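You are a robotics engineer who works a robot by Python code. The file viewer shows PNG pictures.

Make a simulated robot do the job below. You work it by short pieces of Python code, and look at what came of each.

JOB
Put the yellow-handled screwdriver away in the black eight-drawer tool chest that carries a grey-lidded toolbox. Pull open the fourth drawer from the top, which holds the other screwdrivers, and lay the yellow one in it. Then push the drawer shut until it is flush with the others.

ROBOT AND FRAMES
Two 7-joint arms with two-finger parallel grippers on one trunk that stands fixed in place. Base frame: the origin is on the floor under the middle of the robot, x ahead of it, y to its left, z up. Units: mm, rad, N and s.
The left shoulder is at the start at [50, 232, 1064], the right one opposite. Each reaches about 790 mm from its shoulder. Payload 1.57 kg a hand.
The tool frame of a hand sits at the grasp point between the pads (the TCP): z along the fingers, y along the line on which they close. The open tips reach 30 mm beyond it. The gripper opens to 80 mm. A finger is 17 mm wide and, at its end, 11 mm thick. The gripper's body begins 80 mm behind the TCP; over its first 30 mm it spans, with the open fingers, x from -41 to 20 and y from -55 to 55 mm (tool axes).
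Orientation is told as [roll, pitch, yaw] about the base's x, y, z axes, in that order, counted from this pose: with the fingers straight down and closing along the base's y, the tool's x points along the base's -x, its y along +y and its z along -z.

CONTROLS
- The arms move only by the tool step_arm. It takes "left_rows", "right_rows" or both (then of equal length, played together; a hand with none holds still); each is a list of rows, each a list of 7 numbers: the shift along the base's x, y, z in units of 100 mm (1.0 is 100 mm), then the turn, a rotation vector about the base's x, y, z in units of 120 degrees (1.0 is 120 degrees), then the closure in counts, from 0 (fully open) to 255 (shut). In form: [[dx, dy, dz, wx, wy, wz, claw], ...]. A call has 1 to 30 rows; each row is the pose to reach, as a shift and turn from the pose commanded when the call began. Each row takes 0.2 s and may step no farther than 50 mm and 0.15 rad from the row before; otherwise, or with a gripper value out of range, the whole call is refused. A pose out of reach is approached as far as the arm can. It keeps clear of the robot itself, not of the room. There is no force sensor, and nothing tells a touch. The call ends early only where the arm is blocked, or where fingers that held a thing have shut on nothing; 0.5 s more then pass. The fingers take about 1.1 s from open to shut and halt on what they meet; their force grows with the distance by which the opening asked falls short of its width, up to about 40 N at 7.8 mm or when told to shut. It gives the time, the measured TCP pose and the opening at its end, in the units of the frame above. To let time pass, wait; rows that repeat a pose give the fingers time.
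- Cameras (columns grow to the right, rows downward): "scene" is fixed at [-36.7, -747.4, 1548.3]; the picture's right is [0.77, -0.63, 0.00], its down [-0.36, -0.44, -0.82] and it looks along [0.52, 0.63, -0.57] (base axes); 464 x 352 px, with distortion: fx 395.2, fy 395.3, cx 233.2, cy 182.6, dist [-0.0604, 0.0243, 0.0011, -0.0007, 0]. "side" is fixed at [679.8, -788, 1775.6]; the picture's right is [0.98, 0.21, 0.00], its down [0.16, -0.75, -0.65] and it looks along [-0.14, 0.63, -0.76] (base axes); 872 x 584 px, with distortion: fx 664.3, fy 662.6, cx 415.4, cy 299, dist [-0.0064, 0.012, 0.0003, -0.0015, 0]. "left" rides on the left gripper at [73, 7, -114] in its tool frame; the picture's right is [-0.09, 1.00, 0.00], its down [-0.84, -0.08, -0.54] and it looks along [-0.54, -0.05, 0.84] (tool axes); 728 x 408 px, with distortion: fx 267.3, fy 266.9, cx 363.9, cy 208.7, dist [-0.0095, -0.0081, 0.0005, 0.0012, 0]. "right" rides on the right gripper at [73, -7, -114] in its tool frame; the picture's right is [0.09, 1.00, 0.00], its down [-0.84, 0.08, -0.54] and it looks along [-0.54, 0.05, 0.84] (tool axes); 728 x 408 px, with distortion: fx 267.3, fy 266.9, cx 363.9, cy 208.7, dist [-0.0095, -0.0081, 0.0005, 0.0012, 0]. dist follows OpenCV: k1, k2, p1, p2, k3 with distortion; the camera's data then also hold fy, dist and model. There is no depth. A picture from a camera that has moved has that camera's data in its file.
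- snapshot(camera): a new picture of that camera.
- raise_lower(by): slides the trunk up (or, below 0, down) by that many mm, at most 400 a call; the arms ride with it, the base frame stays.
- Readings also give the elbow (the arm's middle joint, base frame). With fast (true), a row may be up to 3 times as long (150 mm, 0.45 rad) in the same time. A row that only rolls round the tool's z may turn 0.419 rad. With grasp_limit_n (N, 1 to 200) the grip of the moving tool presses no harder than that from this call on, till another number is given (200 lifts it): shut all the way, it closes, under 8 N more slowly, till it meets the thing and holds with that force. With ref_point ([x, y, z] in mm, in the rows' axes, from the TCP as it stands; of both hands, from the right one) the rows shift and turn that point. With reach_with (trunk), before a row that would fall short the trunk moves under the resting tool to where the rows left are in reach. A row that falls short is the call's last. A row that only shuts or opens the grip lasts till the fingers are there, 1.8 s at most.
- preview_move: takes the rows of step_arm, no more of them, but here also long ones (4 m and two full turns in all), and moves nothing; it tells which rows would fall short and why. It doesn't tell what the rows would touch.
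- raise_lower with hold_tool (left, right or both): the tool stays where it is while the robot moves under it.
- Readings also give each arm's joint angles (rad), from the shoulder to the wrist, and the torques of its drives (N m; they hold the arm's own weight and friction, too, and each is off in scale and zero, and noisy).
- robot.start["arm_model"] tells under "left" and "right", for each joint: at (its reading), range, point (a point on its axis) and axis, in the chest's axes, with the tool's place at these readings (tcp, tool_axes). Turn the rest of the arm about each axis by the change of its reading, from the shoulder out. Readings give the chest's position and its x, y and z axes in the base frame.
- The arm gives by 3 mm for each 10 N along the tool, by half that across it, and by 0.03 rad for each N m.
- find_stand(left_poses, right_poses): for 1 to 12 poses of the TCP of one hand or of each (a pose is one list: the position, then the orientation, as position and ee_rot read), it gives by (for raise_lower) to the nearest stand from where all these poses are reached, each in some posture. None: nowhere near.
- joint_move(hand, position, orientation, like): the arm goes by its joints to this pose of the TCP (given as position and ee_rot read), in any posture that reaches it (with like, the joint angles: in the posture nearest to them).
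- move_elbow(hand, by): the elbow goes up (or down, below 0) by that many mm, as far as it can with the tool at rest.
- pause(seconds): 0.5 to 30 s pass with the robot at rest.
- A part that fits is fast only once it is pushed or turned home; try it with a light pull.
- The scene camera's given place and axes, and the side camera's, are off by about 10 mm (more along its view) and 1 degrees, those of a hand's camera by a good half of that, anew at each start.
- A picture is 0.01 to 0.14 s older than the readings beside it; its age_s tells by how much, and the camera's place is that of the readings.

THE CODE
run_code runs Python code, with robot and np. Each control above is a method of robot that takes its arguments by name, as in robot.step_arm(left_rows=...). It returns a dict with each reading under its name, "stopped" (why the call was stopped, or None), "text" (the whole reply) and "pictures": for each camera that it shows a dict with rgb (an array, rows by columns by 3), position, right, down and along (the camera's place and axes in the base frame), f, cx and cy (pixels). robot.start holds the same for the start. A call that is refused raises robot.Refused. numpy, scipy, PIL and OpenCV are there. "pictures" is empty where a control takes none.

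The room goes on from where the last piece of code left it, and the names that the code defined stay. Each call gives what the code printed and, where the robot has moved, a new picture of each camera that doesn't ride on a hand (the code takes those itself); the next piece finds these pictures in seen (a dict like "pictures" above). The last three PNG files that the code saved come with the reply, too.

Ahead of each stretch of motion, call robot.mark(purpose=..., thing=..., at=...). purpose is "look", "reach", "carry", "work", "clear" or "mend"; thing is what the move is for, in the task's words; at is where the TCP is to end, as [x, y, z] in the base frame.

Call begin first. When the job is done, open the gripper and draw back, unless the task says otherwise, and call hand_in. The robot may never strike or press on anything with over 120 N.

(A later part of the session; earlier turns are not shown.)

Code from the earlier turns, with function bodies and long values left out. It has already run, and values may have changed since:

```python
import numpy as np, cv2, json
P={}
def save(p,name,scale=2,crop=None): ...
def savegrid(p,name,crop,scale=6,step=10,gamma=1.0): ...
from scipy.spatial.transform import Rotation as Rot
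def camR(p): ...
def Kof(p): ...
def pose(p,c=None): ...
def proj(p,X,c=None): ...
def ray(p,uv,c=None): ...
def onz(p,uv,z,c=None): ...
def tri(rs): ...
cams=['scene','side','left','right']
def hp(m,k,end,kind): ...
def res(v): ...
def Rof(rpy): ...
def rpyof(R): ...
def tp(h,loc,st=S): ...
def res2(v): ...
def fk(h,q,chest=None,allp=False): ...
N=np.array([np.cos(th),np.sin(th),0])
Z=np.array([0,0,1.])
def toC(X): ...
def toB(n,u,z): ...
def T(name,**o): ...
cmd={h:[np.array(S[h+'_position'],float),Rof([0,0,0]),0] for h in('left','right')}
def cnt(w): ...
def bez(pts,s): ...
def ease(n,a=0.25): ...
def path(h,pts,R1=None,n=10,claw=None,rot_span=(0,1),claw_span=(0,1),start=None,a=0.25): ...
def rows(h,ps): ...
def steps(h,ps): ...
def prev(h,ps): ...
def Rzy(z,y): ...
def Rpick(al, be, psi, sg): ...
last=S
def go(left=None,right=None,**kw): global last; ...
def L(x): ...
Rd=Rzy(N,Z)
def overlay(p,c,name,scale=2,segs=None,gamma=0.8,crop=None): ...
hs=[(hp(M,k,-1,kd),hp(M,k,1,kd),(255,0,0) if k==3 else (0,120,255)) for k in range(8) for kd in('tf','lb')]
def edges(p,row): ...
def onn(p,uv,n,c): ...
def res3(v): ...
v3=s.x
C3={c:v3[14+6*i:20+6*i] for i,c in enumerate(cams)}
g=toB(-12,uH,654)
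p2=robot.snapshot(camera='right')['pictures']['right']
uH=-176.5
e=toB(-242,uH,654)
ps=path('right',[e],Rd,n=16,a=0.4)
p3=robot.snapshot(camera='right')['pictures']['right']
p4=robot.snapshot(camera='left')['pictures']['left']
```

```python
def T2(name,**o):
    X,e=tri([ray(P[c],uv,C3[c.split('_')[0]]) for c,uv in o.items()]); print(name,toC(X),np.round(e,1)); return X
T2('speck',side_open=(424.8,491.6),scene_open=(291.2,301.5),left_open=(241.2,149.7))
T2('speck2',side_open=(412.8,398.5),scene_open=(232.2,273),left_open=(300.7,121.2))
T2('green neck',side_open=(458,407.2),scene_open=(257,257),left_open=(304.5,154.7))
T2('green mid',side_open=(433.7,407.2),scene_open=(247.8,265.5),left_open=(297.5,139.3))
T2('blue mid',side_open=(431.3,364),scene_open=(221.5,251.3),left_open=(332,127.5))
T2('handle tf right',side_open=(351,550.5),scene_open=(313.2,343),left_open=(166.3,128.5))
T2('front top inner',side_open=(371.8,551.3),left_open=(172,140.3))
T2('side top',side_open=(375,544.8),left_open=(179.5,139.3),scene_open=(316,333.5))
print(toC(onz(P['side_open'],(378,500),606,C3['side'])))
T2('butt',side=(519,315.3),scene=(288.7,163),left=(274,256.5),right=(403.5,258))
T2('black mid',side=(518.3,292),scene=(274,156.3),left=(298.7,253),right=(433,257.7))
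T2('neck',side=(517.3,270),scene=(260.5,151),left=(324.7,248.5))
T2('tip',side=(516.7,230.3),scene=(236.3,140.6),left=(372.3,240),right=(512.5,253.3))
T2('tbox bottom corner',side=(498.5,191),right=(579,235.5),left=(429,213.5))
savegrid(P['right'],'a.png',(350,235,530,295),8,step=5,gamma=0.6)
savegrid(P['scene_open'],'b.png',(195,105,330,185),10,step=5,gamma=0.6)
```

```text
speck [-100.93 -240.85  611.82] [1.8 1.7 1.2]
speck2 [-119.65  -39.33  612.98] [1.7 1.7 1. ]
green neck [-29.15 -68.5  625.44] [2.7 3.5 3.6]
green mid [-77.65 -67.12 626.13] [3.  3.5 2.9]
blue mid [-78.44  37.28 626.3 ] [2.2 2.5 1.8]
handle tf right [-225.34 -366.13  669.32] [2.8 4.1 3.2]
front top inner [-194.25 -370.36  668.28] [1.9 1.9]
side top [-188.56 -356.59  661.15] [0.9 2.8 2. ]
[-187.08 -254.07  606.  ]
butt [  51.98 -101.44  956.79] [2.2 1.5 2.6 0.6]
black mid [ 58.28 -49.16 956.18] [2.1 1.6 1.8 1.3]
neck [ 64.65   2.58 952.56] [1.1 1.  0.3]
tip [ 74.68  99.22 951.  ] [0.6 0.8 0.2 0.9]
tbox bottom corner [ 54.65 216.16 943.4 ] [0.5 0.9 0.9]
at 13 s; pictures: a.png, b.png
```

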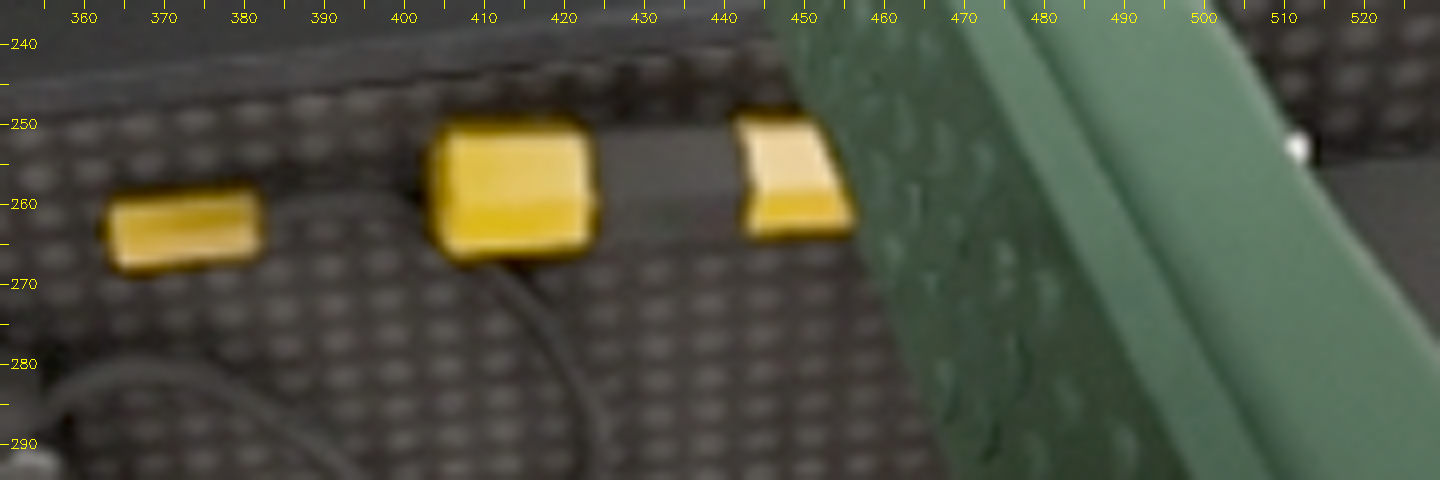

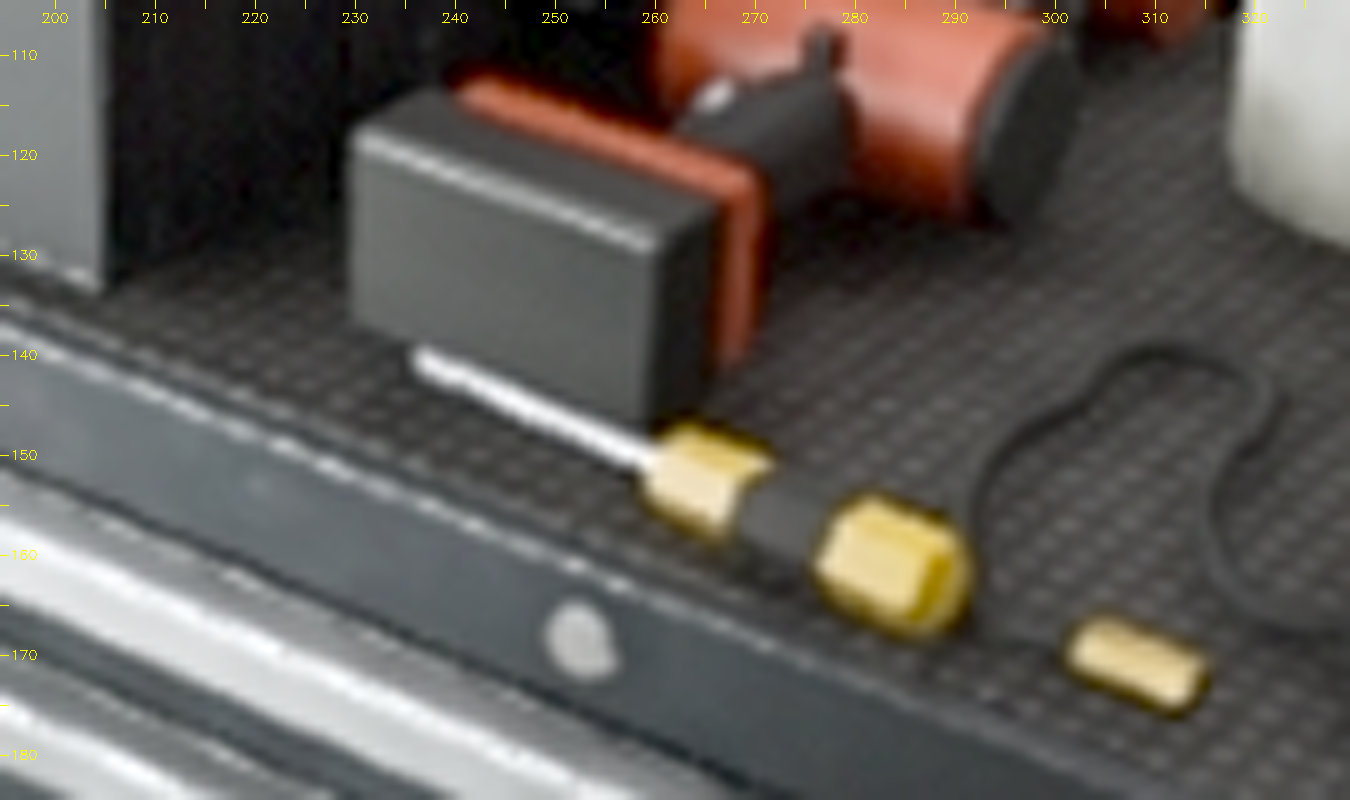

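```python
def ik(h,q,p,R,chest=None):
    q=np.array(q,float)
    def err(q):
        T,Rt=fk(h,q,chest); return np.r_[(p-T)/300,Rot.from_matrix(R@Rt.T).as_rotvec()]
    for it in range(40):
        e=err(q)
        if np.linalg.norm(e)<1e-3: break
        J=np.array([(e-err(q+1e-4*np.eye(7)[i]))/1e-4 for i in range(7)]).T
        q=q+0.7*J.T@np.linalg.solve(J@J.T+1e-4*np.eye(6),e)
    return q
def show(h,ps):
    q=last[h+'_joint angles']
    for p,R,c in ps:
        q=ik(h,q,p,R); w=80*(1-c/255); T,Rt,pts=fk(h,q,allp=True)
        print(np.round(toC(p)),'near tip',np.round(toC(p+R@[0,-w/2-11,30])),'far tip',np.round(toC(p+R@[0,w/2+11,30])),q,'elb',np.round(pts[3]),round(np.linalg.norm(pts[5]-pts[1])))
G=toB(59.3,-42,954.5); Rp=Rpick(0,23.7,-0.11,1); tcpG=G-Rp[:,2]*26.5
print(tcpG,np.linalg.norm(tcpG-210*Rp[:,2]-[50,-231.4,1063.6]))
preG=tcpG-Rp[:,2]*50
p0=cmd['right'][0]
A=[[p0,Rd,cnt(44)]]
A+=[[toB(-250,uH,654),Rd,cnt(44)],[toB(-266,uH,655),Rd,cnt(44)],[toB(-282,uH,664),Rd,cnt(44)]]
ctrl=[A[-1][0],toB(-310,-180,800),toB(-230,-200,1020),toB(-20,-50,1110),preG]
ss=np.linspace(0,1,400); Q=np.array([bez(ctrl,x) for x in ss]); LL=np.r_[0,np.cumsum(np.linalg.norm(np.diff(Q,axis=0),axis=1))]
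vv=np.r_[0.6,0.8,np.ones(11),0.8,0.6,0.4,0.2]; ee=np.cumsum(vv)/vv.sum(); rv=Rot.from_matrix(Rp@Rd.T).as_rotvec()
for e in ee: A.append([bez(ctrl,np.interp(e*LL[-1],LL,ss)),Rot.from_rotvec(rv*e).as_matrix()@Rd,cnt(44)])
show('right',A+[[tcpG,Rp,cnt(28)]]); prev('right',A+[[tcpG,Rp,cnt(28)]])
```

```text
[673.72 -55.51 978.77] 574.8068103173166
[-242. -176.  654.] near tip [-212. -176.  621.] far tip [-212. -176.  687.] [-0.36  0.21  0.02  1.51 -0.38  0.49  2.12] elb [ -33. -293.  787.] 449
[-250. -176.  654.] near tip [-220. -176.  621.] far tip [-220. -176.  687.] [-0.38  0.21  0.03  1.52 -0.38  0.5   2.12] elb [ -40. -293.  789.] 447
[-266. -176.  655.] near tip [-236. -176.  622.] far tip [-236. -176.  688.] [-0.43  0.21  0.04  1.55 -0.37  0.52  2.11] elb [ -53. -294.  794.] 441
[-282. -176.  664.] near tip [-252. -176.  631.] far tip [-252. -176.  697.] [-0.5   0.22  0.06  1.62 -0.37  0.52  2.12] elb [ -69. -297.  802.] 429
[-286. -177.  689.] near tip [-257. -177.  654.] far tip [-254. -177.  720.] [-0.56  0.28  0.05  1.78 -0.37  0.37  2.18] elb [ -84. -314.  814.] 395
[-287. -178.  722.] near tip [-261. -178.  686.] far tip [-253. -179.  752.] [-0.63  0.39  0.03  1.98 -0.36  0.16  2.26] elb [ -94. -343.  831.] 352
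[-283. -179.  764.] near tip [-259. -179.  726.] far tip [-247. -179.  791.] [-0.66  0.56  0.02  2.18 -0.3  -0.11  2.34] elb [ -88. -387.  854.] 303
[-273. -177.  805.] near tip [-253. -177.  765.] far tip [-236. -179.  829.] [-0.63  0.75  0.01  2.35 -0.18 -0.39  2.4 ] elb [ -61. -433.  879.] 260
[-260. -174.  845.] near tip [-243. -174.  803.] far tip [-220. -176.  865.] [-0.5   0.94 -0.    2.47  0.   -0.66  2.44] elb [ -16. -470.  902.] 229
[-242. -169.  883.] near tip [-229. -169.  840.] far tip [-201. -171.  900.] [-0.22  1.08 -0.09  2.53  0.24 -0.91  2.45] elb [  39. -490.  923.] 214
[-221. -161.  918.] near tip [-212. -161.  875.] far tip [-179. -164.  932.] [ 0.21  1.08 -0.27  2.51  0.5  -1.17  2.41] elb [  99. -488.  926.] 219
[-197. -151.  951.] near tip [-191. -151.  907.] far tip [-154. -154.  961.] [ 0.58  0.94 -0.41  2.42  0.67 -1.43  2.34] elb [ 163. -465.  923.] 241
[-170. -139.  981.] near tip [-167. -139.  936.] far tip [-126. -142.  988.] [ 0.85  0.79 -0.51  2.28  0.75 -1.64  2.31] elb [ 222. -433.  934.] 277
[-140. -125. 1007.] near tip [-141. -124.  962.] far tip [ -96. -128. 1010.] [ 1.05  0.64 -0.58  2.1   0.79 -1.77  2.29] elb [ 268. -399.  957.] 322
[-108. -109. 1028.] near tip [-113. -108.  984.] far tip [ -64. -112. 1028.] [ 1.21  0.51 -0.65  1.89  0.81 -1.84  2.26] elb [ 302. -363.  985.] 372
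[ -74.  -90. 1044.] near tip [ -82.  -89. 1000.] far tip [ -30.  -94. 1040.] [ 1.34  0.37 -0.7   1.64  0.81 -1.87  2.22] elb [ 325. -326. 1014.] 424
[ -38.  -71. 1053.] near tip [ -49.  -69. 1010.] far tip [   6.  -75. 1045.] [ 1.45  0.23 -0.75  1.35  0.8  -1.85  2.16] elb [ 339. -286. 1044.] 477
[  -9.  -55. 1051.] near tip [ -23.  -53. 1009.] far tip [  35.  -59. 1041.] [ 1.54  0.11 -0.78  1.08  0.79 -1.79  2.09] elb [ 344. -251. 1069.] 518
[  12.  -45. 1042.] near tip [  -4.  -43. 1001.] far tip [  55.  -49. 1030.] [ 1.6   0.02 -0.8   0.85  0.79 -1.73  2.03] elb [ 344. -222. 1086.] 545
[  24.  -40. 1031.] near tip [  7. -38. 990.] far tip [  66.  -45. 1018.] [ 1.64 -0.05 -0.81  0.68  0.79 -1.68  1.98] elb [ 342. -202. 1096.] 560
[  29.  -39. 1025.] near tip [ 11. -37. 984.] far tip [  71.  -43. 1010.] [ 1.65 -0.08 -0.82  0.59  0.79 -1.65  1.95] elb [ 340. -193. 1101.] 566
[ 49. -41. 979.] near tip [ 38. -40. 941.] far tip [ 83. -45. 961.] [ 1.62 -0.14 -0.84  0.43  0.77 -1.51  1.89] elb [ 339. -176. 1092.] 575
right [50.    0.08] right hand would fall short: row 10, 11 (row 10: joint 4 at its end (1 is at the shoulder); short by 9.0 mm and 0.017 rad; another posture of the arm reaches the last pose; with reach_with the robot looks for a place from which the rows are in reach)
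at 13 s; pictures: scene, side
```

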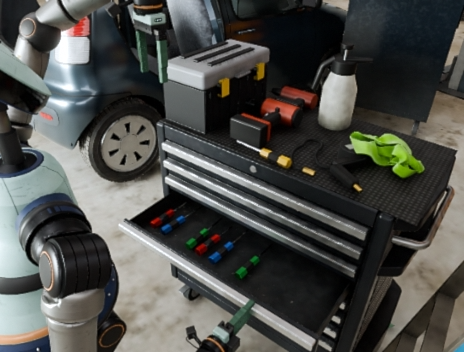

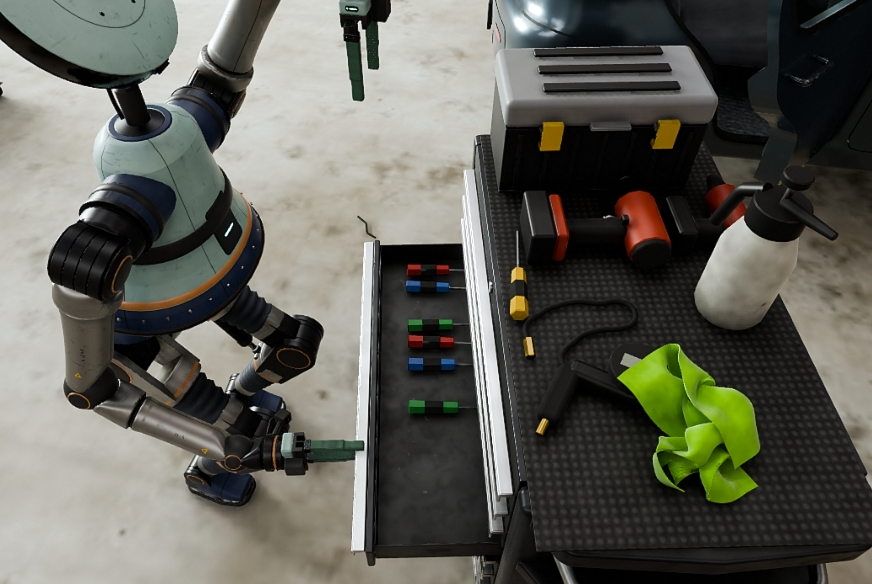

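```python
from scipy.interpolate import CubicSpline
def spl(pts,vv):
    pts=np.array(pts,float); d=np.r_[0,np.cumsum(np.linalg.norm(np.diff(pts,axis=0),axis=1))]
    cs=CubicSpline(d,pts,bc_type='natural'); ss=np.linspace(0,d[-1],600); Q=cs(ss); LL=np.r_[0,np.cumsum(np.linalg.norm(np.diff(Q,axis=0),axis=1))]
    ee=np.cumsum(vv)/np.sum(vv); return [cs(np.interp(e*LL[-1],LL,ss)) for e in ee],ee
def slerp(Ra,Rb,e): return Rot.from_rotvec(Rot.from_matrix(Rb@Ra.T).as_rotvec()*np.clip(e,0,1)).as_matrix()@Ra
A=[[p0,Rd,cnt(44)],[toB(-250,uH,654),Rd,cnt(44)],[toB(-266,uH,654.5),Rd,cnt(44)],[toB(-280,uH,662),Rd,cnt(44)]]
pts,ee=spl([A[-1][0],toB(-268,-177,720),toB(-180,-172,830),toB(-110,-135,950),toB(-35,-70,1035),preG],np.r_[0.6,0.8,np.ones(10),0.85,0.65,0.45,0.2])
B=[[p,slerp(Rd,Rp,e*1.05),cnt(44)] for p,e in zip(pts,ee)]
show('right',A+B); prev('right',A+B); prev('right',A+B+[[tcpG,Rp,cnt(28)]])
```

```text
[-242. -176.  654.] near tip [-212. -176.  621.] far tip [-212. -176.  687.] [-0.36  0.21  0.02  1.51 -0.38  0.49  2.12] elb [ -33. -293.  787.] 449
[-250. -176.  654.] near tip [-220. -176.  621.] far tip [-220. -176.  687.] [-0.38  0.21  0.03  1.52 -0.38  0.5   2.12] elb [ -40. -293.  789.] 447
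[-266. -176.  654.] near tip [-236. -176.  622.] far tip [-236. -176.  688.] [-0.43  0.21  0.04  1.55 -0.37  0.52  2.11] elb [ -53. -294.  794.] 442
[-280. -176.  662.] near tip [-250. -176.  629.] far tip [-250. -176.  695.] [-0.49  0.22  0.06  1.61 -0.37  0.52  2.12] elb [ -67. -297.  801.] 431
[-277. -177.  686.] near tip [-248. -177.  652.] far tip [-245. -177.  718.] [-0.53  0.28  0.03  1.76 -0.38  0.35  2.18] elb [ -77. -314.  810.] 399
[-269. -177.  718.] near tip [-243. -177.  681.] far tip [-235. -178.  747.] [-0.56  0.4  -0.01  1.95 -0.36  0.12  2.27] elb [ -78. -345.  823.] 359
[-249. -177.  753.] near tip [-227. -177.  715.] far tip [-213. -178.  779.] [-0.51  0.58 -0.09  2.11 -0.29 -0.19  2.35] elb [ -52. -392.  838.] 321
[-223. -176.  784.] near tip [-204. -176.  744.] far tip [-184. -178.  807.] [-0.34  0.76 -0.19  2.2  -0.14 -0.47  2.38] elb [  -4. -432.  854.] 299
[-194. -174.  814.] near tip [-179. -174.  772.] far tip [-154. -176.  833.] [-0.09  0.87 -0.32  2.24  0.07 -0.72  2.36] elb [  51. -452.  868.] 289
[-168. -169.  845.] near tip [-157. -169.  802.] far tip [-127. -172.  860.] [ 0.18  0.88 -0.42  2.23  0.28 -0.95  2.3 ] elb [ 103. -453.  877.] 290
[-147. -162.  878.] near tip [-139. -161.  834.] far tip [-104. -164.  890.] [ 0.44  0.82 -0.48  2.2   0.45 -1.18  2.24] elb [ 153. -441.  883.] 299
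[-128. -151.  913.] near tip [-125. -150.  869.] far tip [ -84. -153.  921.] [ 0.67  0.73 -0.53  2.13  0.57 -1.41  2.2 ] elb [ 204. -420.  896.] 316
[-111. -136.  947.] near tip [-112. -136.  903.] far tip [ -67. -140.  951.] [ 0.87  0.62 -0.57  2.02  0.65 -1.61  2.19] elb [ 250. -393.  918.] 342
[ -94. -119.  980.] near tip [ -99. -118.  936.] far tip [ -50. -123.  980.] [ 1.06  0.5  -0.61  1.87  0.7  -1.76  2.18] elb [ 288. -361.  948.] 375
[ -74. -100. 1010.] near tip [-83. -99. 966.] far tip [ -30. -104. 1005.] [ 1.22  0.37 -0.65  1.68  0.74 -1.86  2.17] elb [ 317. -327.  983.] 417
[ -47.  -78. 1031.] near tip [-60. -77. 988.] far tip [  -4.  -82. 1023.] [ 1.37  0.24 -0.69  1.42  0.75 -1.89  2.14] elb [ 336. -288. 1020.] 466
[ -18.  -61. 1036.] near tip [-34. -59. 994.] far tip [  25.  -65. 1024.] [ 1.48  0.11 -0.72  1.13  0.74 -1.85  2.08] elb [ 344. -252. 1051.] 511
[   5.  -49. 1031.] near tip [-13. -47. 991.] far tip [  47.  -54. 1017.] [ 1.57  0.   -0.74  0.85  0.74 -1.78  2.01] elb [ 345. -219. 1077.] 545
[  22.  -42. 1027.] near tip [  4. -40. 986.] far tip [  64.  -46. 1013.] [ 1.61 -0.06 -0.75  0.68  0.73 -1.7   1.96] elb [ 342. -200. 1090.] 559
[  29.  -39. 1025.] near tip [ 11. -37. 984.] far tip [  71.  -43. 1010.] [ 1.64 -0.09 -0.76  0.59  0.72 -1.66  1.94] elb [ 340. -190. 1098.] 566
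right [40.78  0.09] every row is in reach
right [50.    0.09] every row is in reach
at 13 s; pictures: scene, side
```

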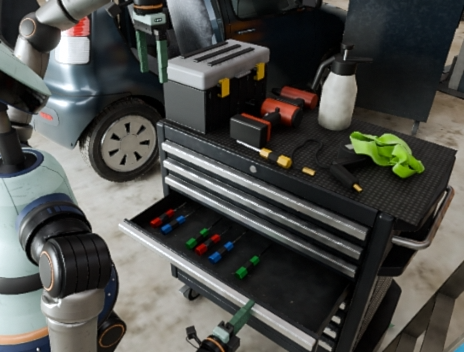

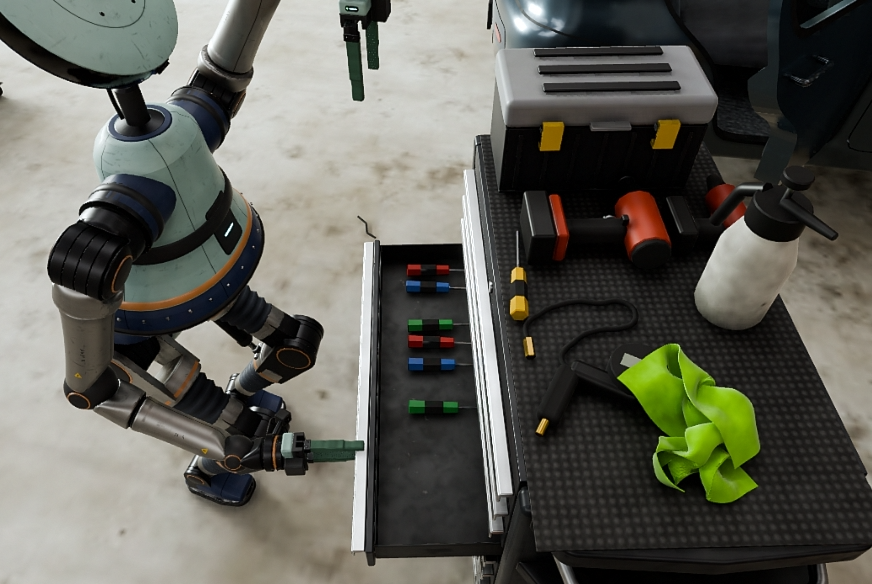

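```python
back=toB(-284,uH,657)
robot.mark(purpose='clear',thing='handle of the fourth drawer',at=L(back))
A=[[p0,Rd,cnt(44)],[toB(-252,uH,654),Rd,cnt(44)],[toB(-271,uH,654.5),Rd,cnt(44)],[back,Rd,cnt(44)]]
r=go(right=A)
if r['stopped'] is None and r['right_width']>40:
    pts,ee=spl([back,toB(-272,-177,720),toB(-180,-172,830),toB(-110,-135,950),toB(-35,-70,1035),preG],np.r_[0.35,0.7,np.ones(11),0.85,0.65,0.45,0.2])
    B=[[p,slerp(Rd,Rp,e*1.05),cnt(44)] for p,e in zip(pts,ee)]
    robot.mark(purpose='reach',thing='yellow-handled screwdriver',at=L(tcpG))
    r=go(right=B)
p5=robot.snapshot(camera='right')['pictures']['right']; P['right_preG']=p5; st_preG=last
sb,stip=toB(52.5,-101,956),toB(74.7,99,951.2)
overlay(p5,C3['right'],'a.png',2,[(sb,stip,(255,0,0))]+hs[:6],gamma=0.7)
```

```text
time_s: 14.5
left_position: [400.3, 94.0, 1242.2]
left_ee_rot: [-0.002, 0.0, 0.001]
left_width: 80.1
left_joint angles: [2.627, 0.119, -2.094, 0.885, 2.587, -2.009, 0.714]
left_joint torques: [9.56, 1.48, 1.67, -4.22, 0.04, 0.03, 0.12]
left_elbow: [204.8, 248.5, 1314.3]
right_position: [382.2, -264.9, 658.1]
right_ee_rot: [1.569, 0.0, -1.332]
right_width: 43.9
right_joint angles: [-0.489, 0.202, 0.07, 1.588, -0.394, 0.546, 2.128]
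right_joint torques: [1.9, 2.9, 1.87, 5.62, 0.32, 0.75, -0.01]
right_elbow: [-69.7, -294.1, 799.7]
right joints allow a turn about the tool's z of: [1.92, -1.571]
trunk travel left (down, up): [-233.0, 210.0]
chest position: [-0.1, 0.7, 1063.6]
chest axes: [[1.0, 0.0, 0.0], [0.0, 1.0, 0.0], [0.0, 0.0, 1.0]]
stopped None
left chest frame [-181.7   168.98 1242.2 ] err [ 0.   0.  -0.1] [-2. -0.  1.]
right chest frame [-283.98 -175.51  658.1 ] err [-0.21  0.96  1.1 ] [-0.  2.  1.]
time_s: 18.4
left_position: [400.3, 93.9, 1242.3]
left_ee_rot: [0.0, -0.002, 0.001]
left_width: 80.1
left_joint angles: [2.627, 0.115, -2.094, 0.88, 2.587, -2.012, 0.712]
left_joint torques: [9.23, 1.39, 1.78, -4.22, 0.03, -0.01, 0.09]
left_elbow: [203.5, 250.5, 1315.6]
right_position: [653.1, -59.2, 1025.0]
right_ee_rot: [0.417, 0.001, -1.445]
right_width: 43.9
right_joint angles: [1.642, -0.08, -0.798, 0.609, 0.766, -1.658, 1.957]
right_joint torques: [21.52, 1.6, 2.69, 3.53, -0.17, 0.38, 0.05]
right_elbow: [342.2, -193.5, 1098.5]
right joints allow a turn about the tool's z of: [1.047, -4.887]
trunk travel left (down, up): [-233.0, 210.0]
chest position: [-0.0, 0.1, 1063.6]
chest axes: [[1.0, 0.0, 0.0], [0.0, 1.0, 0.0001], [0.0, -0.0001, 1.0]]
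stopped None
left chest frame [-181.72  168.88 1242.3 ] err [ 0.  -0.1  0. ] [ 0. -2.  1.]
right chest frame [  27.81  -39.55 1025.  ] err [-0.68 -1.12  0.45] [ 1. -3. -2.]
at 18 s; pictures: scene, side, a.png
```

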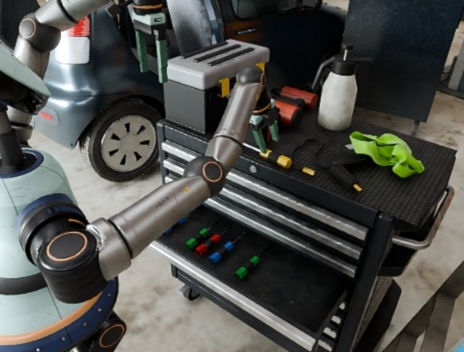

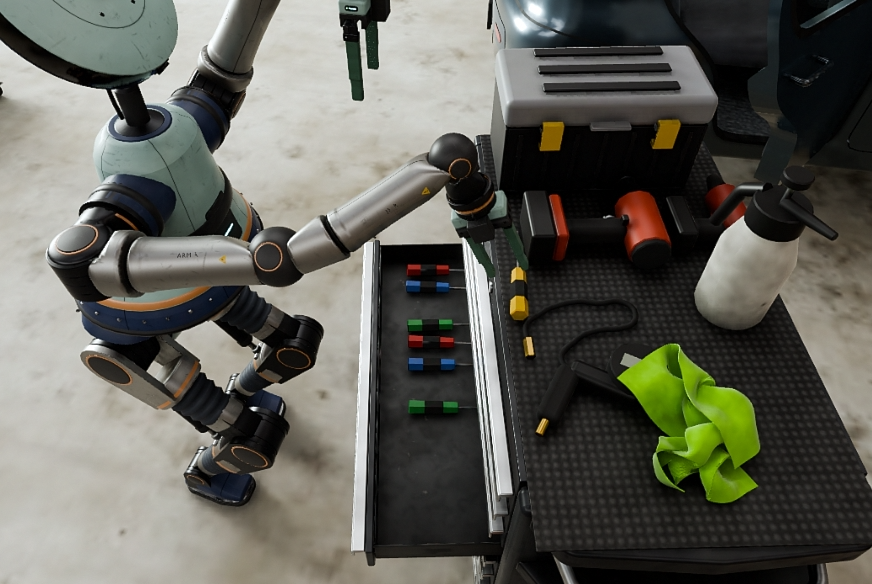

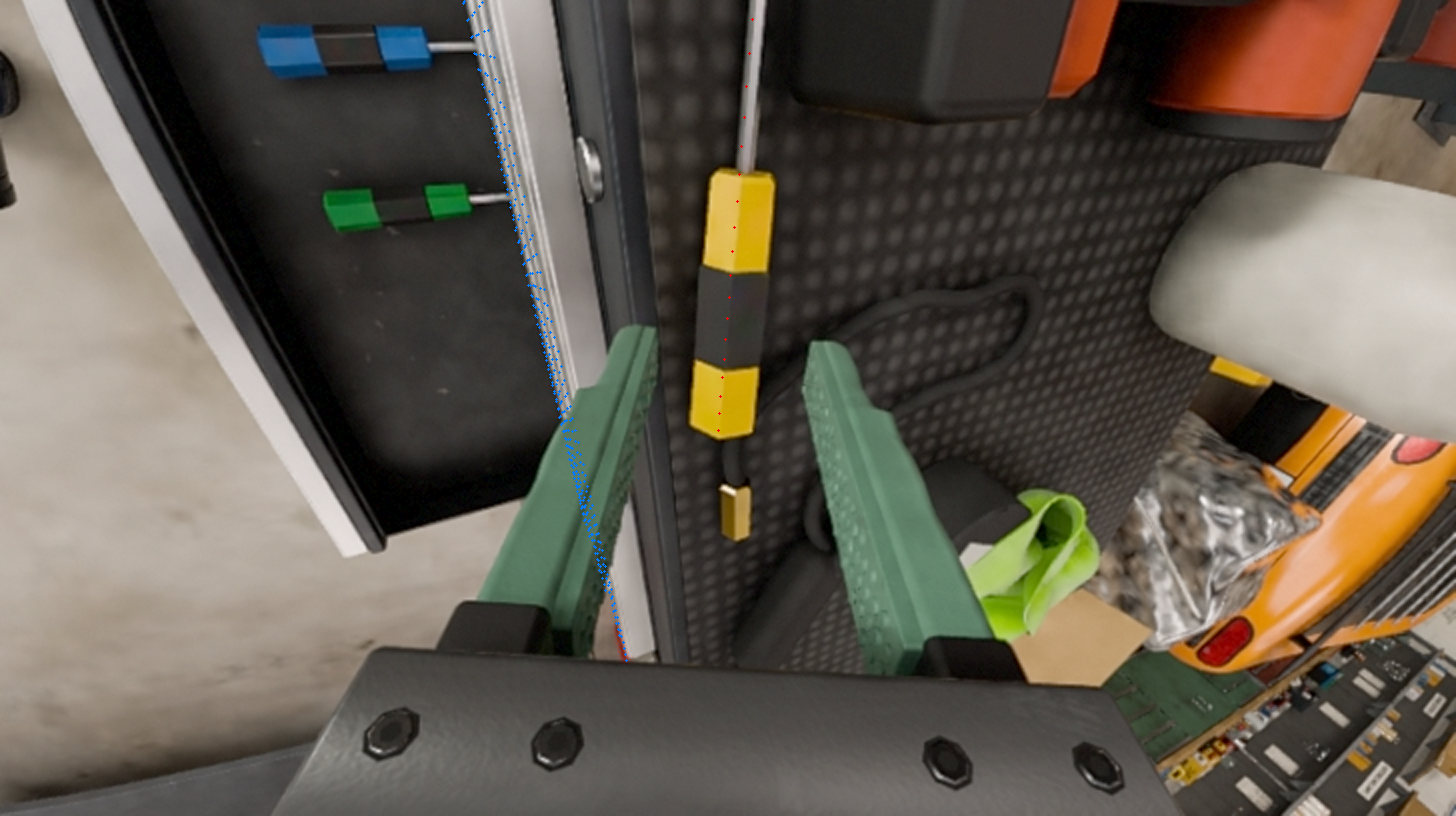

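```python
P['side_preG']=seen['side']; P['scene_preG']=seen['scene']
P['left_preG']=robot.snapshot(camera='left')['pictures']['left']
savegrid(p5,'a.png',(280,60,450,280),6,step=5,gamma=0.6)
def fing(st):
    w=st['right_width']/2; sg=[]
    for s_ in(-1,1):
        for x in(-8.5,8.5): sg.append((tp('right',[x,s_*w,-26],st),tp('right',[x,s_*w,30],st),(255,0,0)))
        for x in(-8.5,8.5): sg.append((tp('right',[x,s_*(w+11),6],st),tp('right',[x,s_*(w+11),30],st),(0,0,255)))
    return sg
overlay(P['side_preG'],C3['side'],'b.png',10,fing(last)+[(sb,stip,(255,0,0))],gamma=0.6,crop=(460,220,560,330))
overlay(P['left_preG'],C3['left'],'c.png',8,fing(last)+[(sb,stip,(255,0,0))],gamma=0.6,crop=(240,215,400,330))
w=last['right_width']/2
for loc in([8.5,-w,30],[8.5,w,30],[0,0,76.5],[-40,0,76.5],[40,0,76.5]): print(loc,proj(p5,tp('right',loc,last)),proj(p5,tp('right',loc,last),C3['right']))
```

```text
[8.5, -21.95, 30] [[325.53 164.96]] [[326.97 160.16]]
[8.5, 21.95, 30] [[400.5  171.27]] [[402.92 166.6 ]]
[0, 0, 76.5] [[362.3  152.95]] [[363.86 148.95]]
[-40, 0, 76.5] [[358.   198.81]] [[359.4  195.58]]
[40, 0, 76.5] [[367.65  96.18]] [[369.43  91.07]]
at 18 s; pictures: a.png, b.png, c.png
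```

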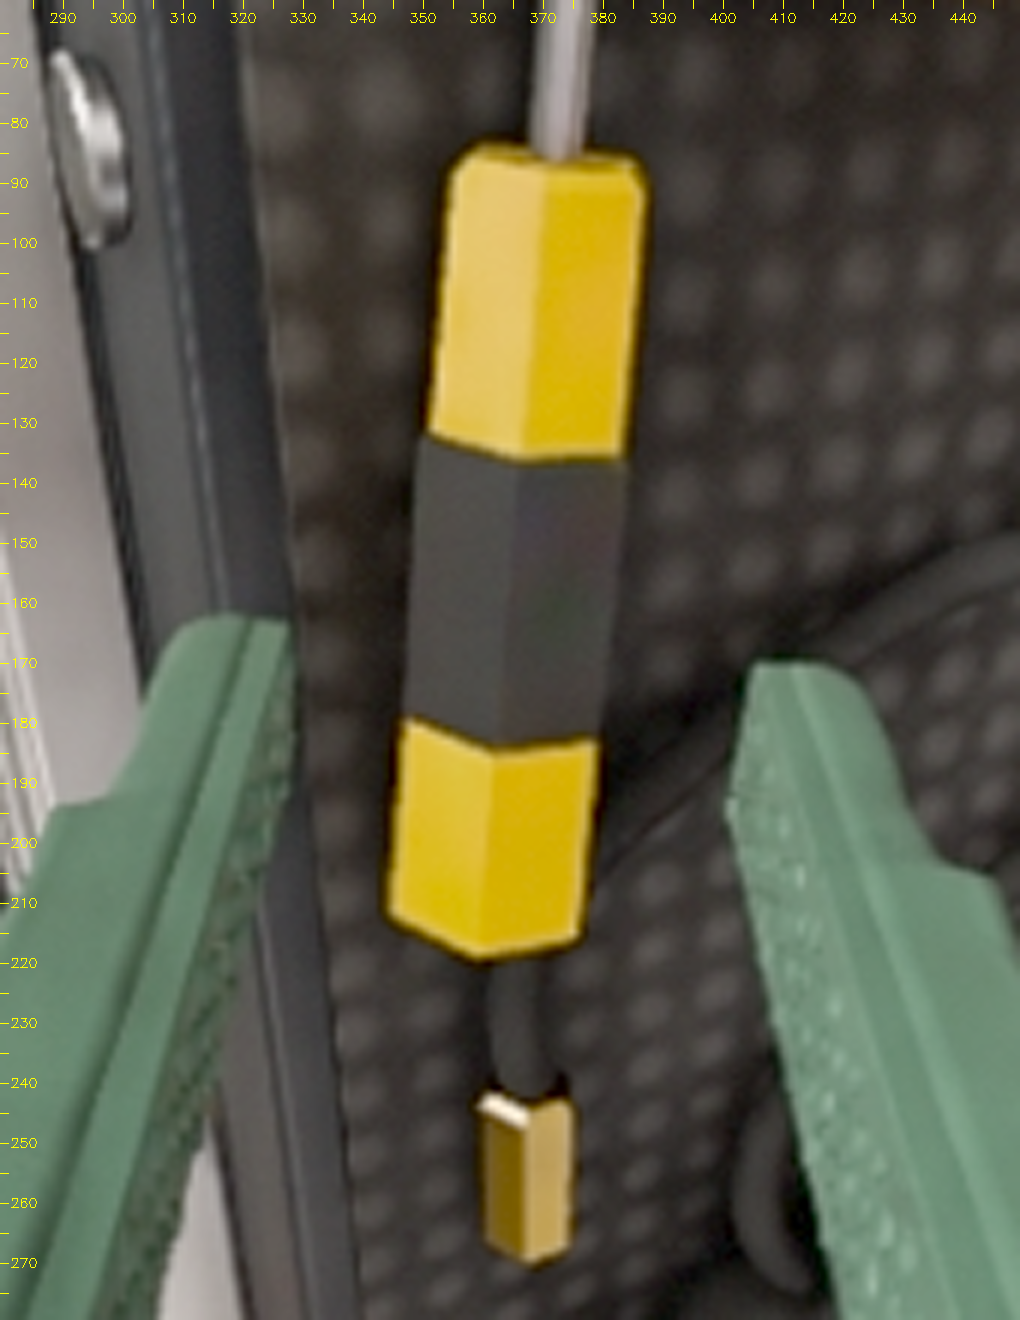

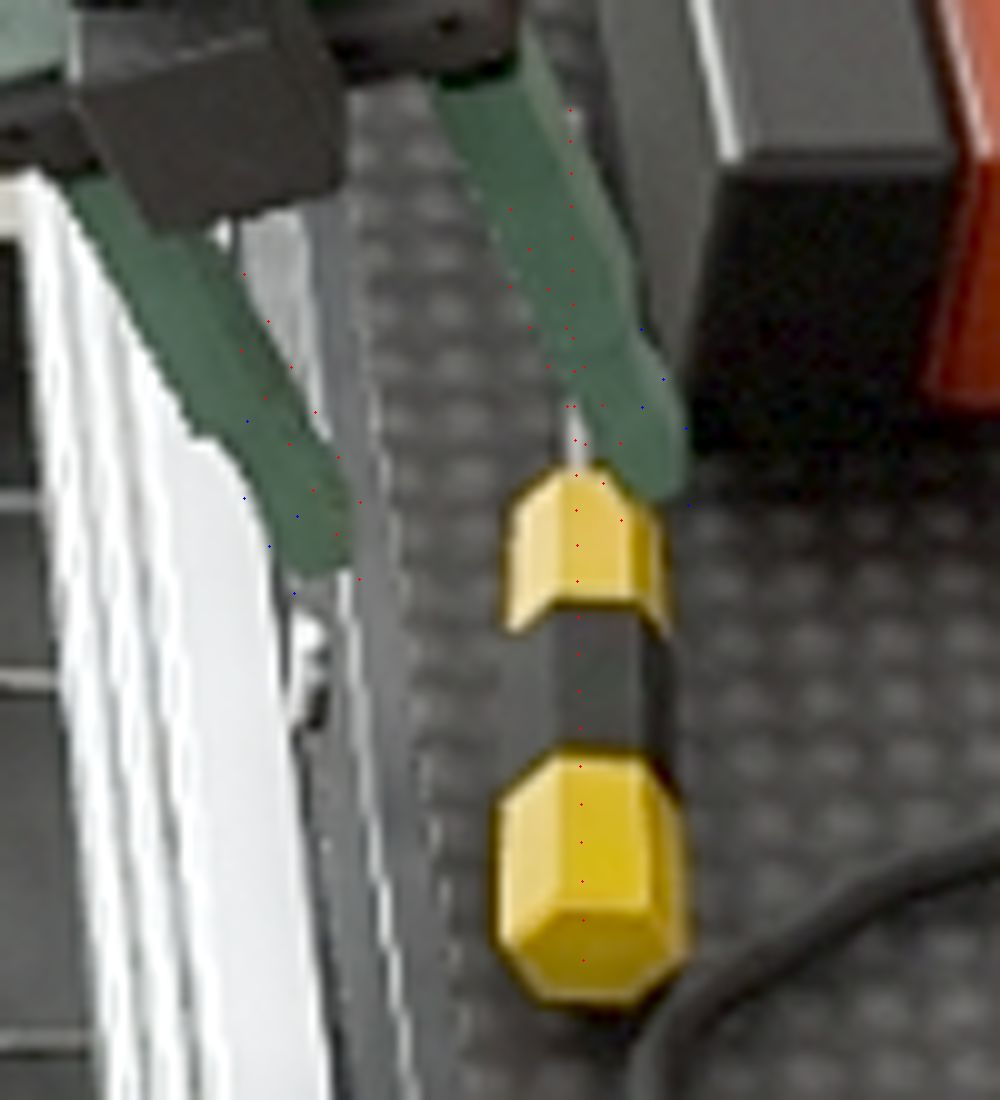

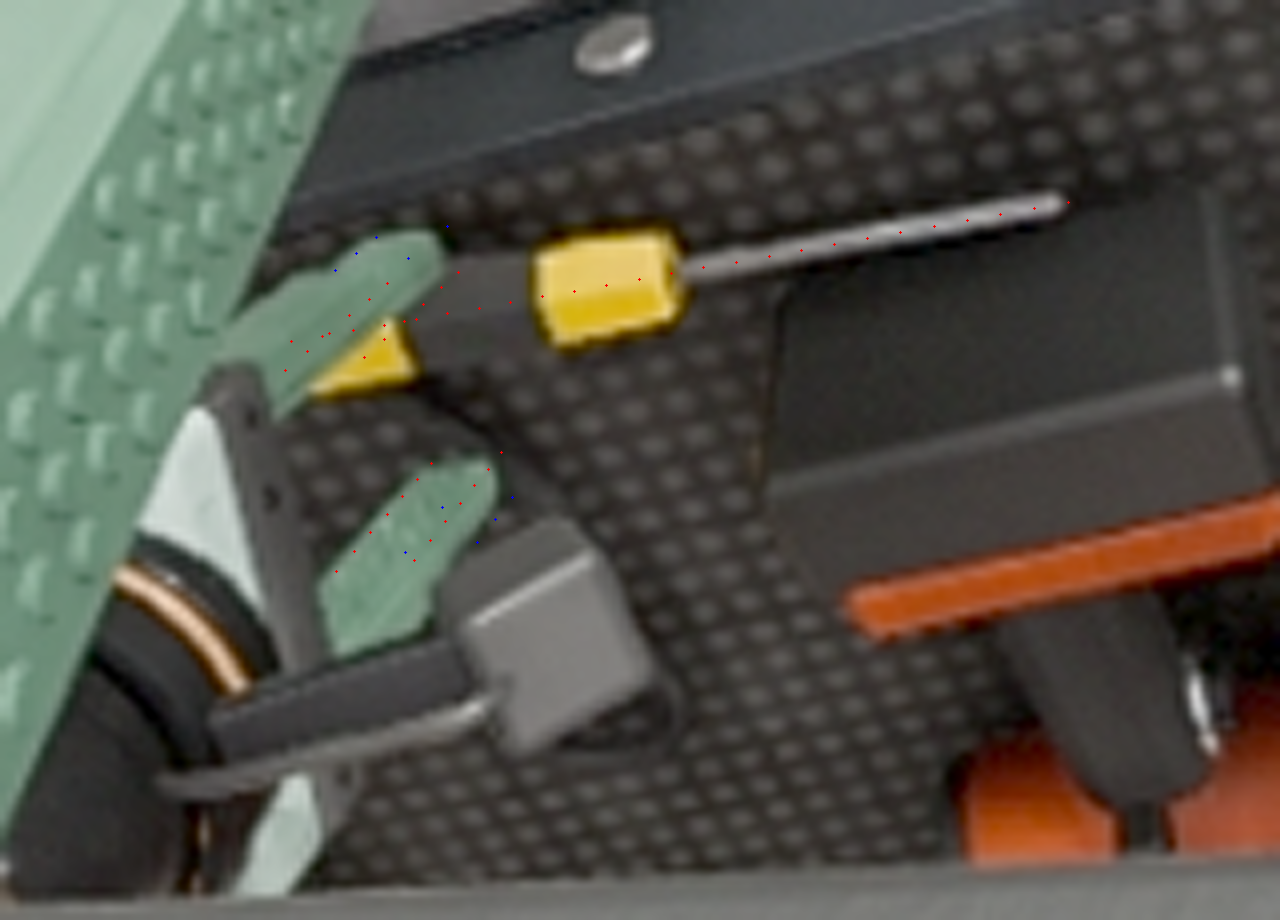

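```python
def toT(X,st): return (np.array(X)-st['right_position'])@Rof(st['right_ee_rot'])
pairs=[('top near f',(366.3,135.8),(515.2,279.8)),('top far f',(383,135.7),(523,279.8)),('near vert f',(351,131.3),(510,283)),('top near r',(362,184.7),(515.3,294.7)),('top far r',(379,183),(523.7,294.8)),('near vert r',(346.7,179),(509.3,300)),('butt',(359.3,219),(515.5,309.5))]
for nm,a,b in pairs:
    for lab,ra in (('C3',ray(p5,np.array(a)-[0.6,1.0],C3['right'])),('nom',ray(p5,np.array(a)-[2.6,-2.5]))):
        X,e=tri([ra,ray(P['side_preG'],np.array(b)+[0,0.7],C3['side'])]); print(nm,lab,toC(X),toT(X,last),np.round(e,1))
for nm,a,b in [('top near f',(366.3,135.8),(307,252.3)),('top far f',(383,135.7),(309,258))]:
    X,e=tri([ray(p5,np.array(a)-[0.6,1.0],C3['right']),ray(P['left_preG'],b,C3['left'])]); print(nm,'left',toC(X),np.round(e,1))
for nm,a,b in [('top near f',(366.3,135.8),(443,259)),('top near r',(362,184.7),(423.5,259.5)),('top far r',(379,183),(423,265.5))]:
    X,e=tri([ray(p5,a,C3['right']),ray(P['right'],b,C3['right'])]); print(nm,'right0',toC(X),np.round(e,1))
print('mat edge',toC(onz(p5,(326.5,150),941,C3['right'])))
```

```text
top near f C3 [ 56.68 -30.03 961.23] [12.64 -0.58 69.51] [0.7 0.7]
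top near f nom [ 56.74 -29.56 960.67] [13.1  -0.8  70.02] [0.7 0.7]
top far f C3 [ 69.22 -31.5  962.46] [12.58 11.46 73.5 ] [0.5 0.5]
top far f nom [ 69.32 -31.08 961.96] [13.01 11.31 73.97] [0.5 0.5]
near vert f C3 [ 49.11 -28.64 951.74] [ 13.16 -11.45  75.07] [0.7 0.7]
near vert f nom [ 49.09 -28.17 951.14] [ 13.62 -11.75  75.59] [0.6 0.6]
top near r C3 [ 51.78 -65.84 964.76] [-23.5    0.09  65.9 ] [0.2 0.2]
top near r nom [ 51.64 -65.79 964.61] [-23.46  -0.11  65.98] [0. 0.]
top far r C3 [ 65.37 -67.18 965.76] [-23.3   12.98  70.51] [0.4 0.4]
top far r nom [ 65.27 -67.15 965.66] [-23.28  12.84  70.57] [0.3 0.3]
near vert r C3 [ 43.85 -65.76 951.65] [-24.32 -12.43  74.69] [0.8 0.8]
near vert r nom [ 43.62 -65.71 951.48] [-24.3  -12.71  74.75] [0.5 0.5]
butt C3 [ 48.51 -97.12 965.1 ] [-54.95   0.47  65.66] [0.3 0.3]
butt nom [ 48.2  -97.34 965.25] [-55.2    0.28  65.41] [0.1 0.1]
top near f left [ 57.57 -31.59 959.92] [1.2 1.2]
top far f left [ 66.89 -30.4  967.2 ] [1. 1.]
top near f right0 [ 58.09 -30.95 962.05] [0.6 0.6]
top near r right0 [ 52.32 -66.66 964.88] [0.1 0.1]
top far r right0 [ 66.21 -68.08 965.85] [0.1 0.1]
mat edge [ 34.03 -44.67 941.  ]
at 18 s; pictures: none, as the robot has not moved
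```

```python
pm=np.array(last['right_position'])
tcpG=pm+Rp@np.array([-1.5,1.2,55.3])
print(toC(tcpG),np.linalg.norm(tcpG-210*Rp[:,2]-[50,-231.4,1063.6]))
z=Rp[:,2]
ps=[[tcpG-z*d,Rp,cnt(w)] for d,w in [(48,44),(34,44),(20,40),(9,37),(3,37),(0.5,30),(0,24)]]+[[tcpG,Rp,255]]
prev('right',ps)
robot.mark(purpose='reach',thing='yellow-handled screwdriver',at=L(tcpG))
r=go(right=ps)
p6=robot.snapshot(camera='right')['pictures']['right']; P['right_G']=p6; st_G=last
savegrid(p6,'a.png',(240,0,500,300),4,step=10,gamma=0.6)
P['side_G']=robot.snapshot(camera='side')['pictures']['side']
overlay(P['side_G'],C3['side'],'b.png',10,fing(last),gamma=0.6,crop=(460,220,560,330))
```

```text
[ 50.83 -43.6  974.85] 576.0134091647102
right [14.  0.] every row is in reach
time_s: 20.9
left_position: [400.3, 94.0, 1242.4]
left_ee_rot: [-0.002, -0.002, 0.001]
left_width: 80.1
left_joint angles: [2.627, 0.117, -2.094, 0.88, 2.587, -2.014, 0.712]
left_joint torques: [9.37, 1.13, 1.78, -4.4, 0.04, -0.01, 0.07]
left_elbow: [203.5, 250.5, 1315.6]
right_position: [676.6, -59.1, 976.9]
right_ee_rot: [0.415, 0.0, -1.439]
right_width: 23.2
right_joint angles: [1.627, -0.152, -0.801, 0.382, 0.74, -1.489, 1.864]
right_joint torques: [19.71, 1.08, 1.36, 3.11, -0.03, -0.1, 0.03]
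right_elbow: [337.5, -173.4, 1092.9]
right joints allow a turn about the tool's z of: [1.047, -4.887]
trunk travel left (down, up): [-233.0, 210.0]
chest position: [-0.0, 0.1, 1063.6]
chest axes: [[1.0, 0.0, 0.0], [0.0, 1.0, 0.0001], [0.0, -0.0001, 1.0]]
stopped None
left chest frame [-181.7   168.98 1242.4 ] err [0.  0.  0.1] [-2. -2.  1.]
right chest frame [ 50.67 -45.   976.9 ] err [ 0.17 -1.4   2.05] [ 0. -1.  4.]
at 21 s; pictures: scene, side, a.png, b.png
```

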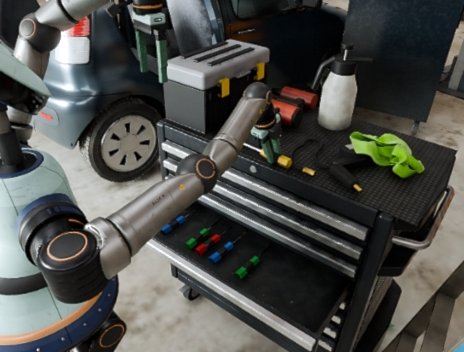

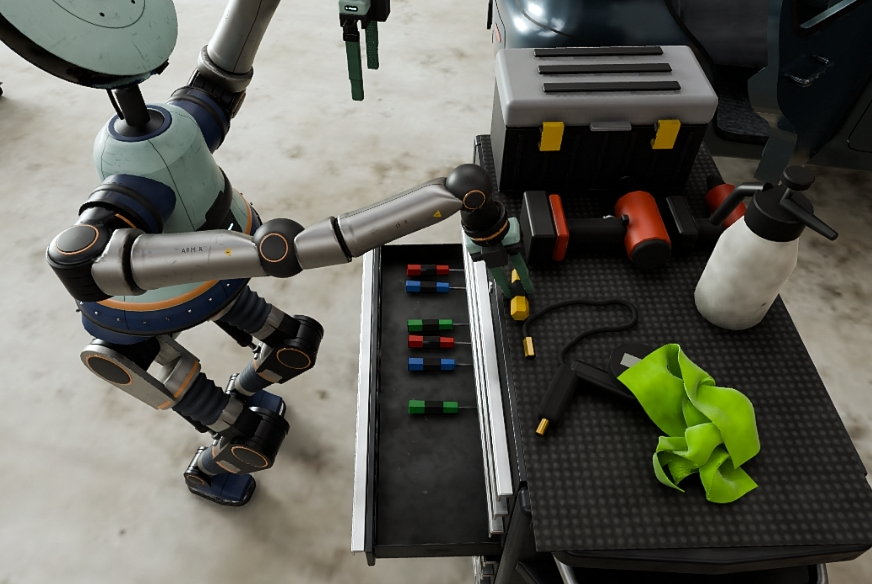

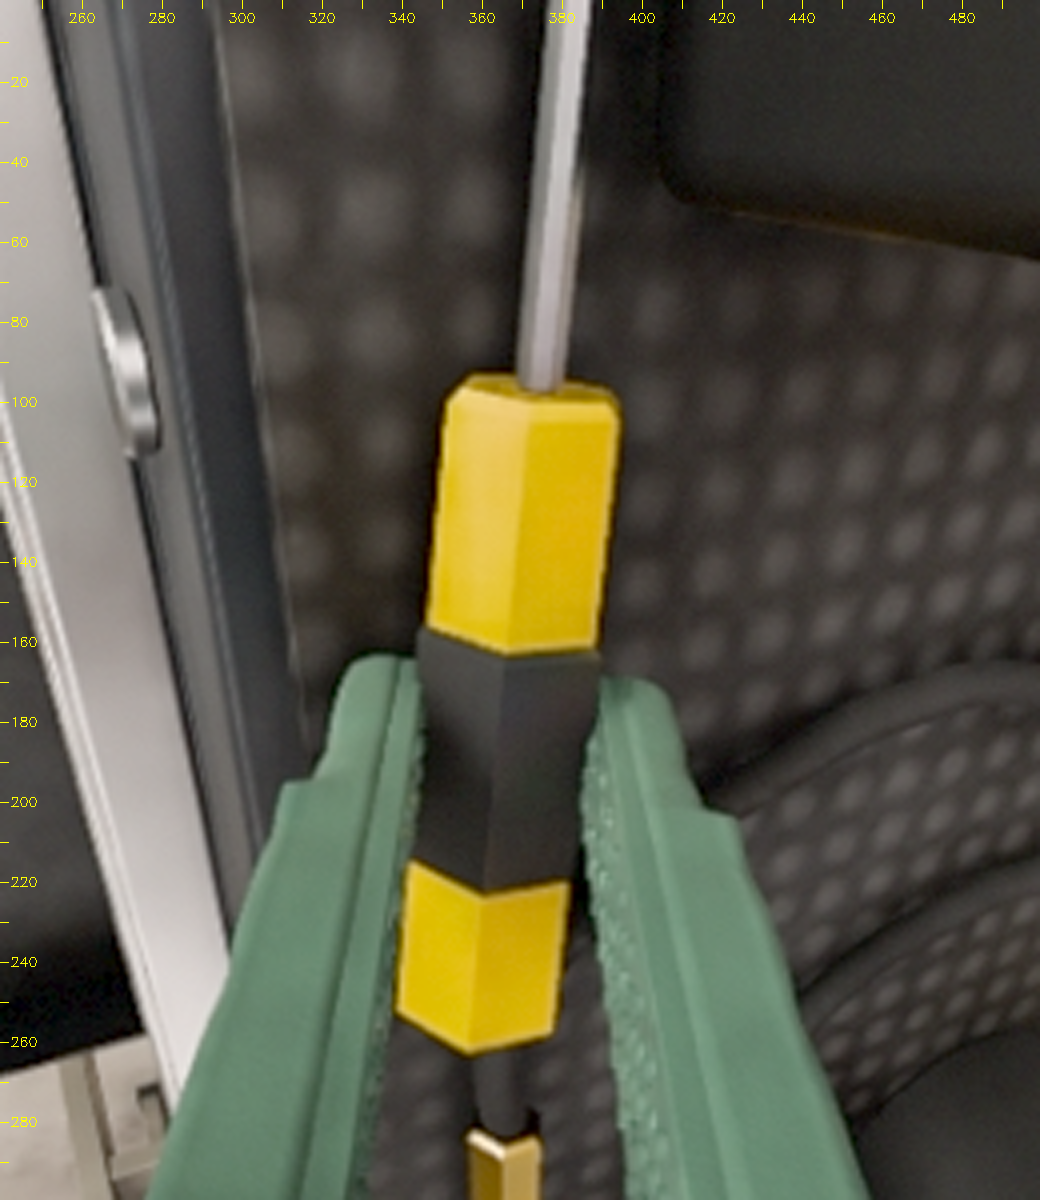

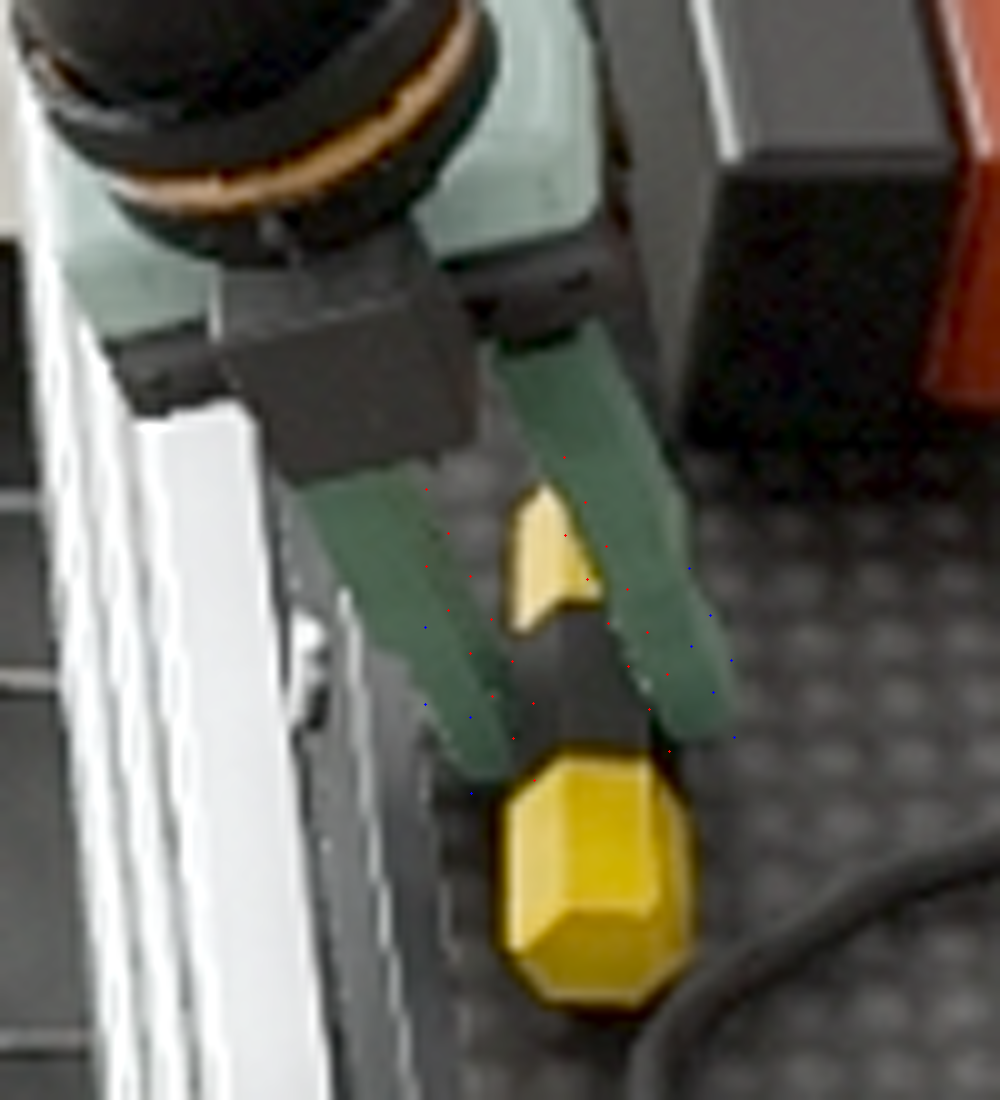

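```python
place=toB(-108,-255,648)
robot.mark(purpose='carry',thing='yellow-handled screwdriver into the fourth drawer',at=L(place))
up=tcpG+Z*32-N*8
ps=path('right',[up],Rp,n=4,a=0.45)
r=go(right=ps)
p7=robot.snapshot(camera='right')['pictures']['right']; P['right_up']=p7; st_up=last
savegrid(p7,'a.png',(240,0,500,300),4,step=10,gamma=0.6)
P['side_up']=robot.snapshot(camera='side')['pictures']['side']
overlay(P['side_up'],C3['side'],'b.png',10,fing(last),gamma=0.6,crop=(460,205,560,315))
```

```text
time_s: 22.0
left_position: [400.4, 93.9, 1242.3]
left_ee_rot: [-0.002, 0.0, 0.001]
left_width: 80.1
left_joint angles: [2.627, 0.115, -2.093, 0.88, 2.585, -2.014, 0.712]
left_joint torques: [9.48, 1.6, 1.6, -4.13, 0.04, 0.04, 0.11]
left_elbow: [203.5, 250.5, 1315.6]
right_position: [669.8, -60.9, 1006.8]
right_ee_rot: [0.411, -0.001, -1.442]
right_width: 23.1
right_joint angles: [1.677, -0.147, -0.782, 0.394, 0.745, -1.55, 1.864]
right_joint torques: [22.66, 1.31, 1.9, 3.89, -0.07, 0.4, 0.02]
right_elbow: [335.7, -174.3, 1108.0]
right joints allow a turn about the tool's z of: [1.047, -4.887]
trunk travel left (down, up): [-233.0, 210.0]
chest position: [0.1, 0.2, 1063.6]
chest axes: [[1.0, 0.0, -0.0001], [0.0, 1.0, 0.0], [0.0001, 0.0, 1.0]]
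stopped None
left chest frame [-181.63  168.86 1242.3 ] err [ 0.1 -0.1  0. ] [-2. -0.  1.]
right chest frame [  43.64  -45.14 1006.8 ] err [ 1.15 -1.31 -0.05] [-1.  2.  1.]
at 22 s; pictures: scene, side, a.png, b.png
```

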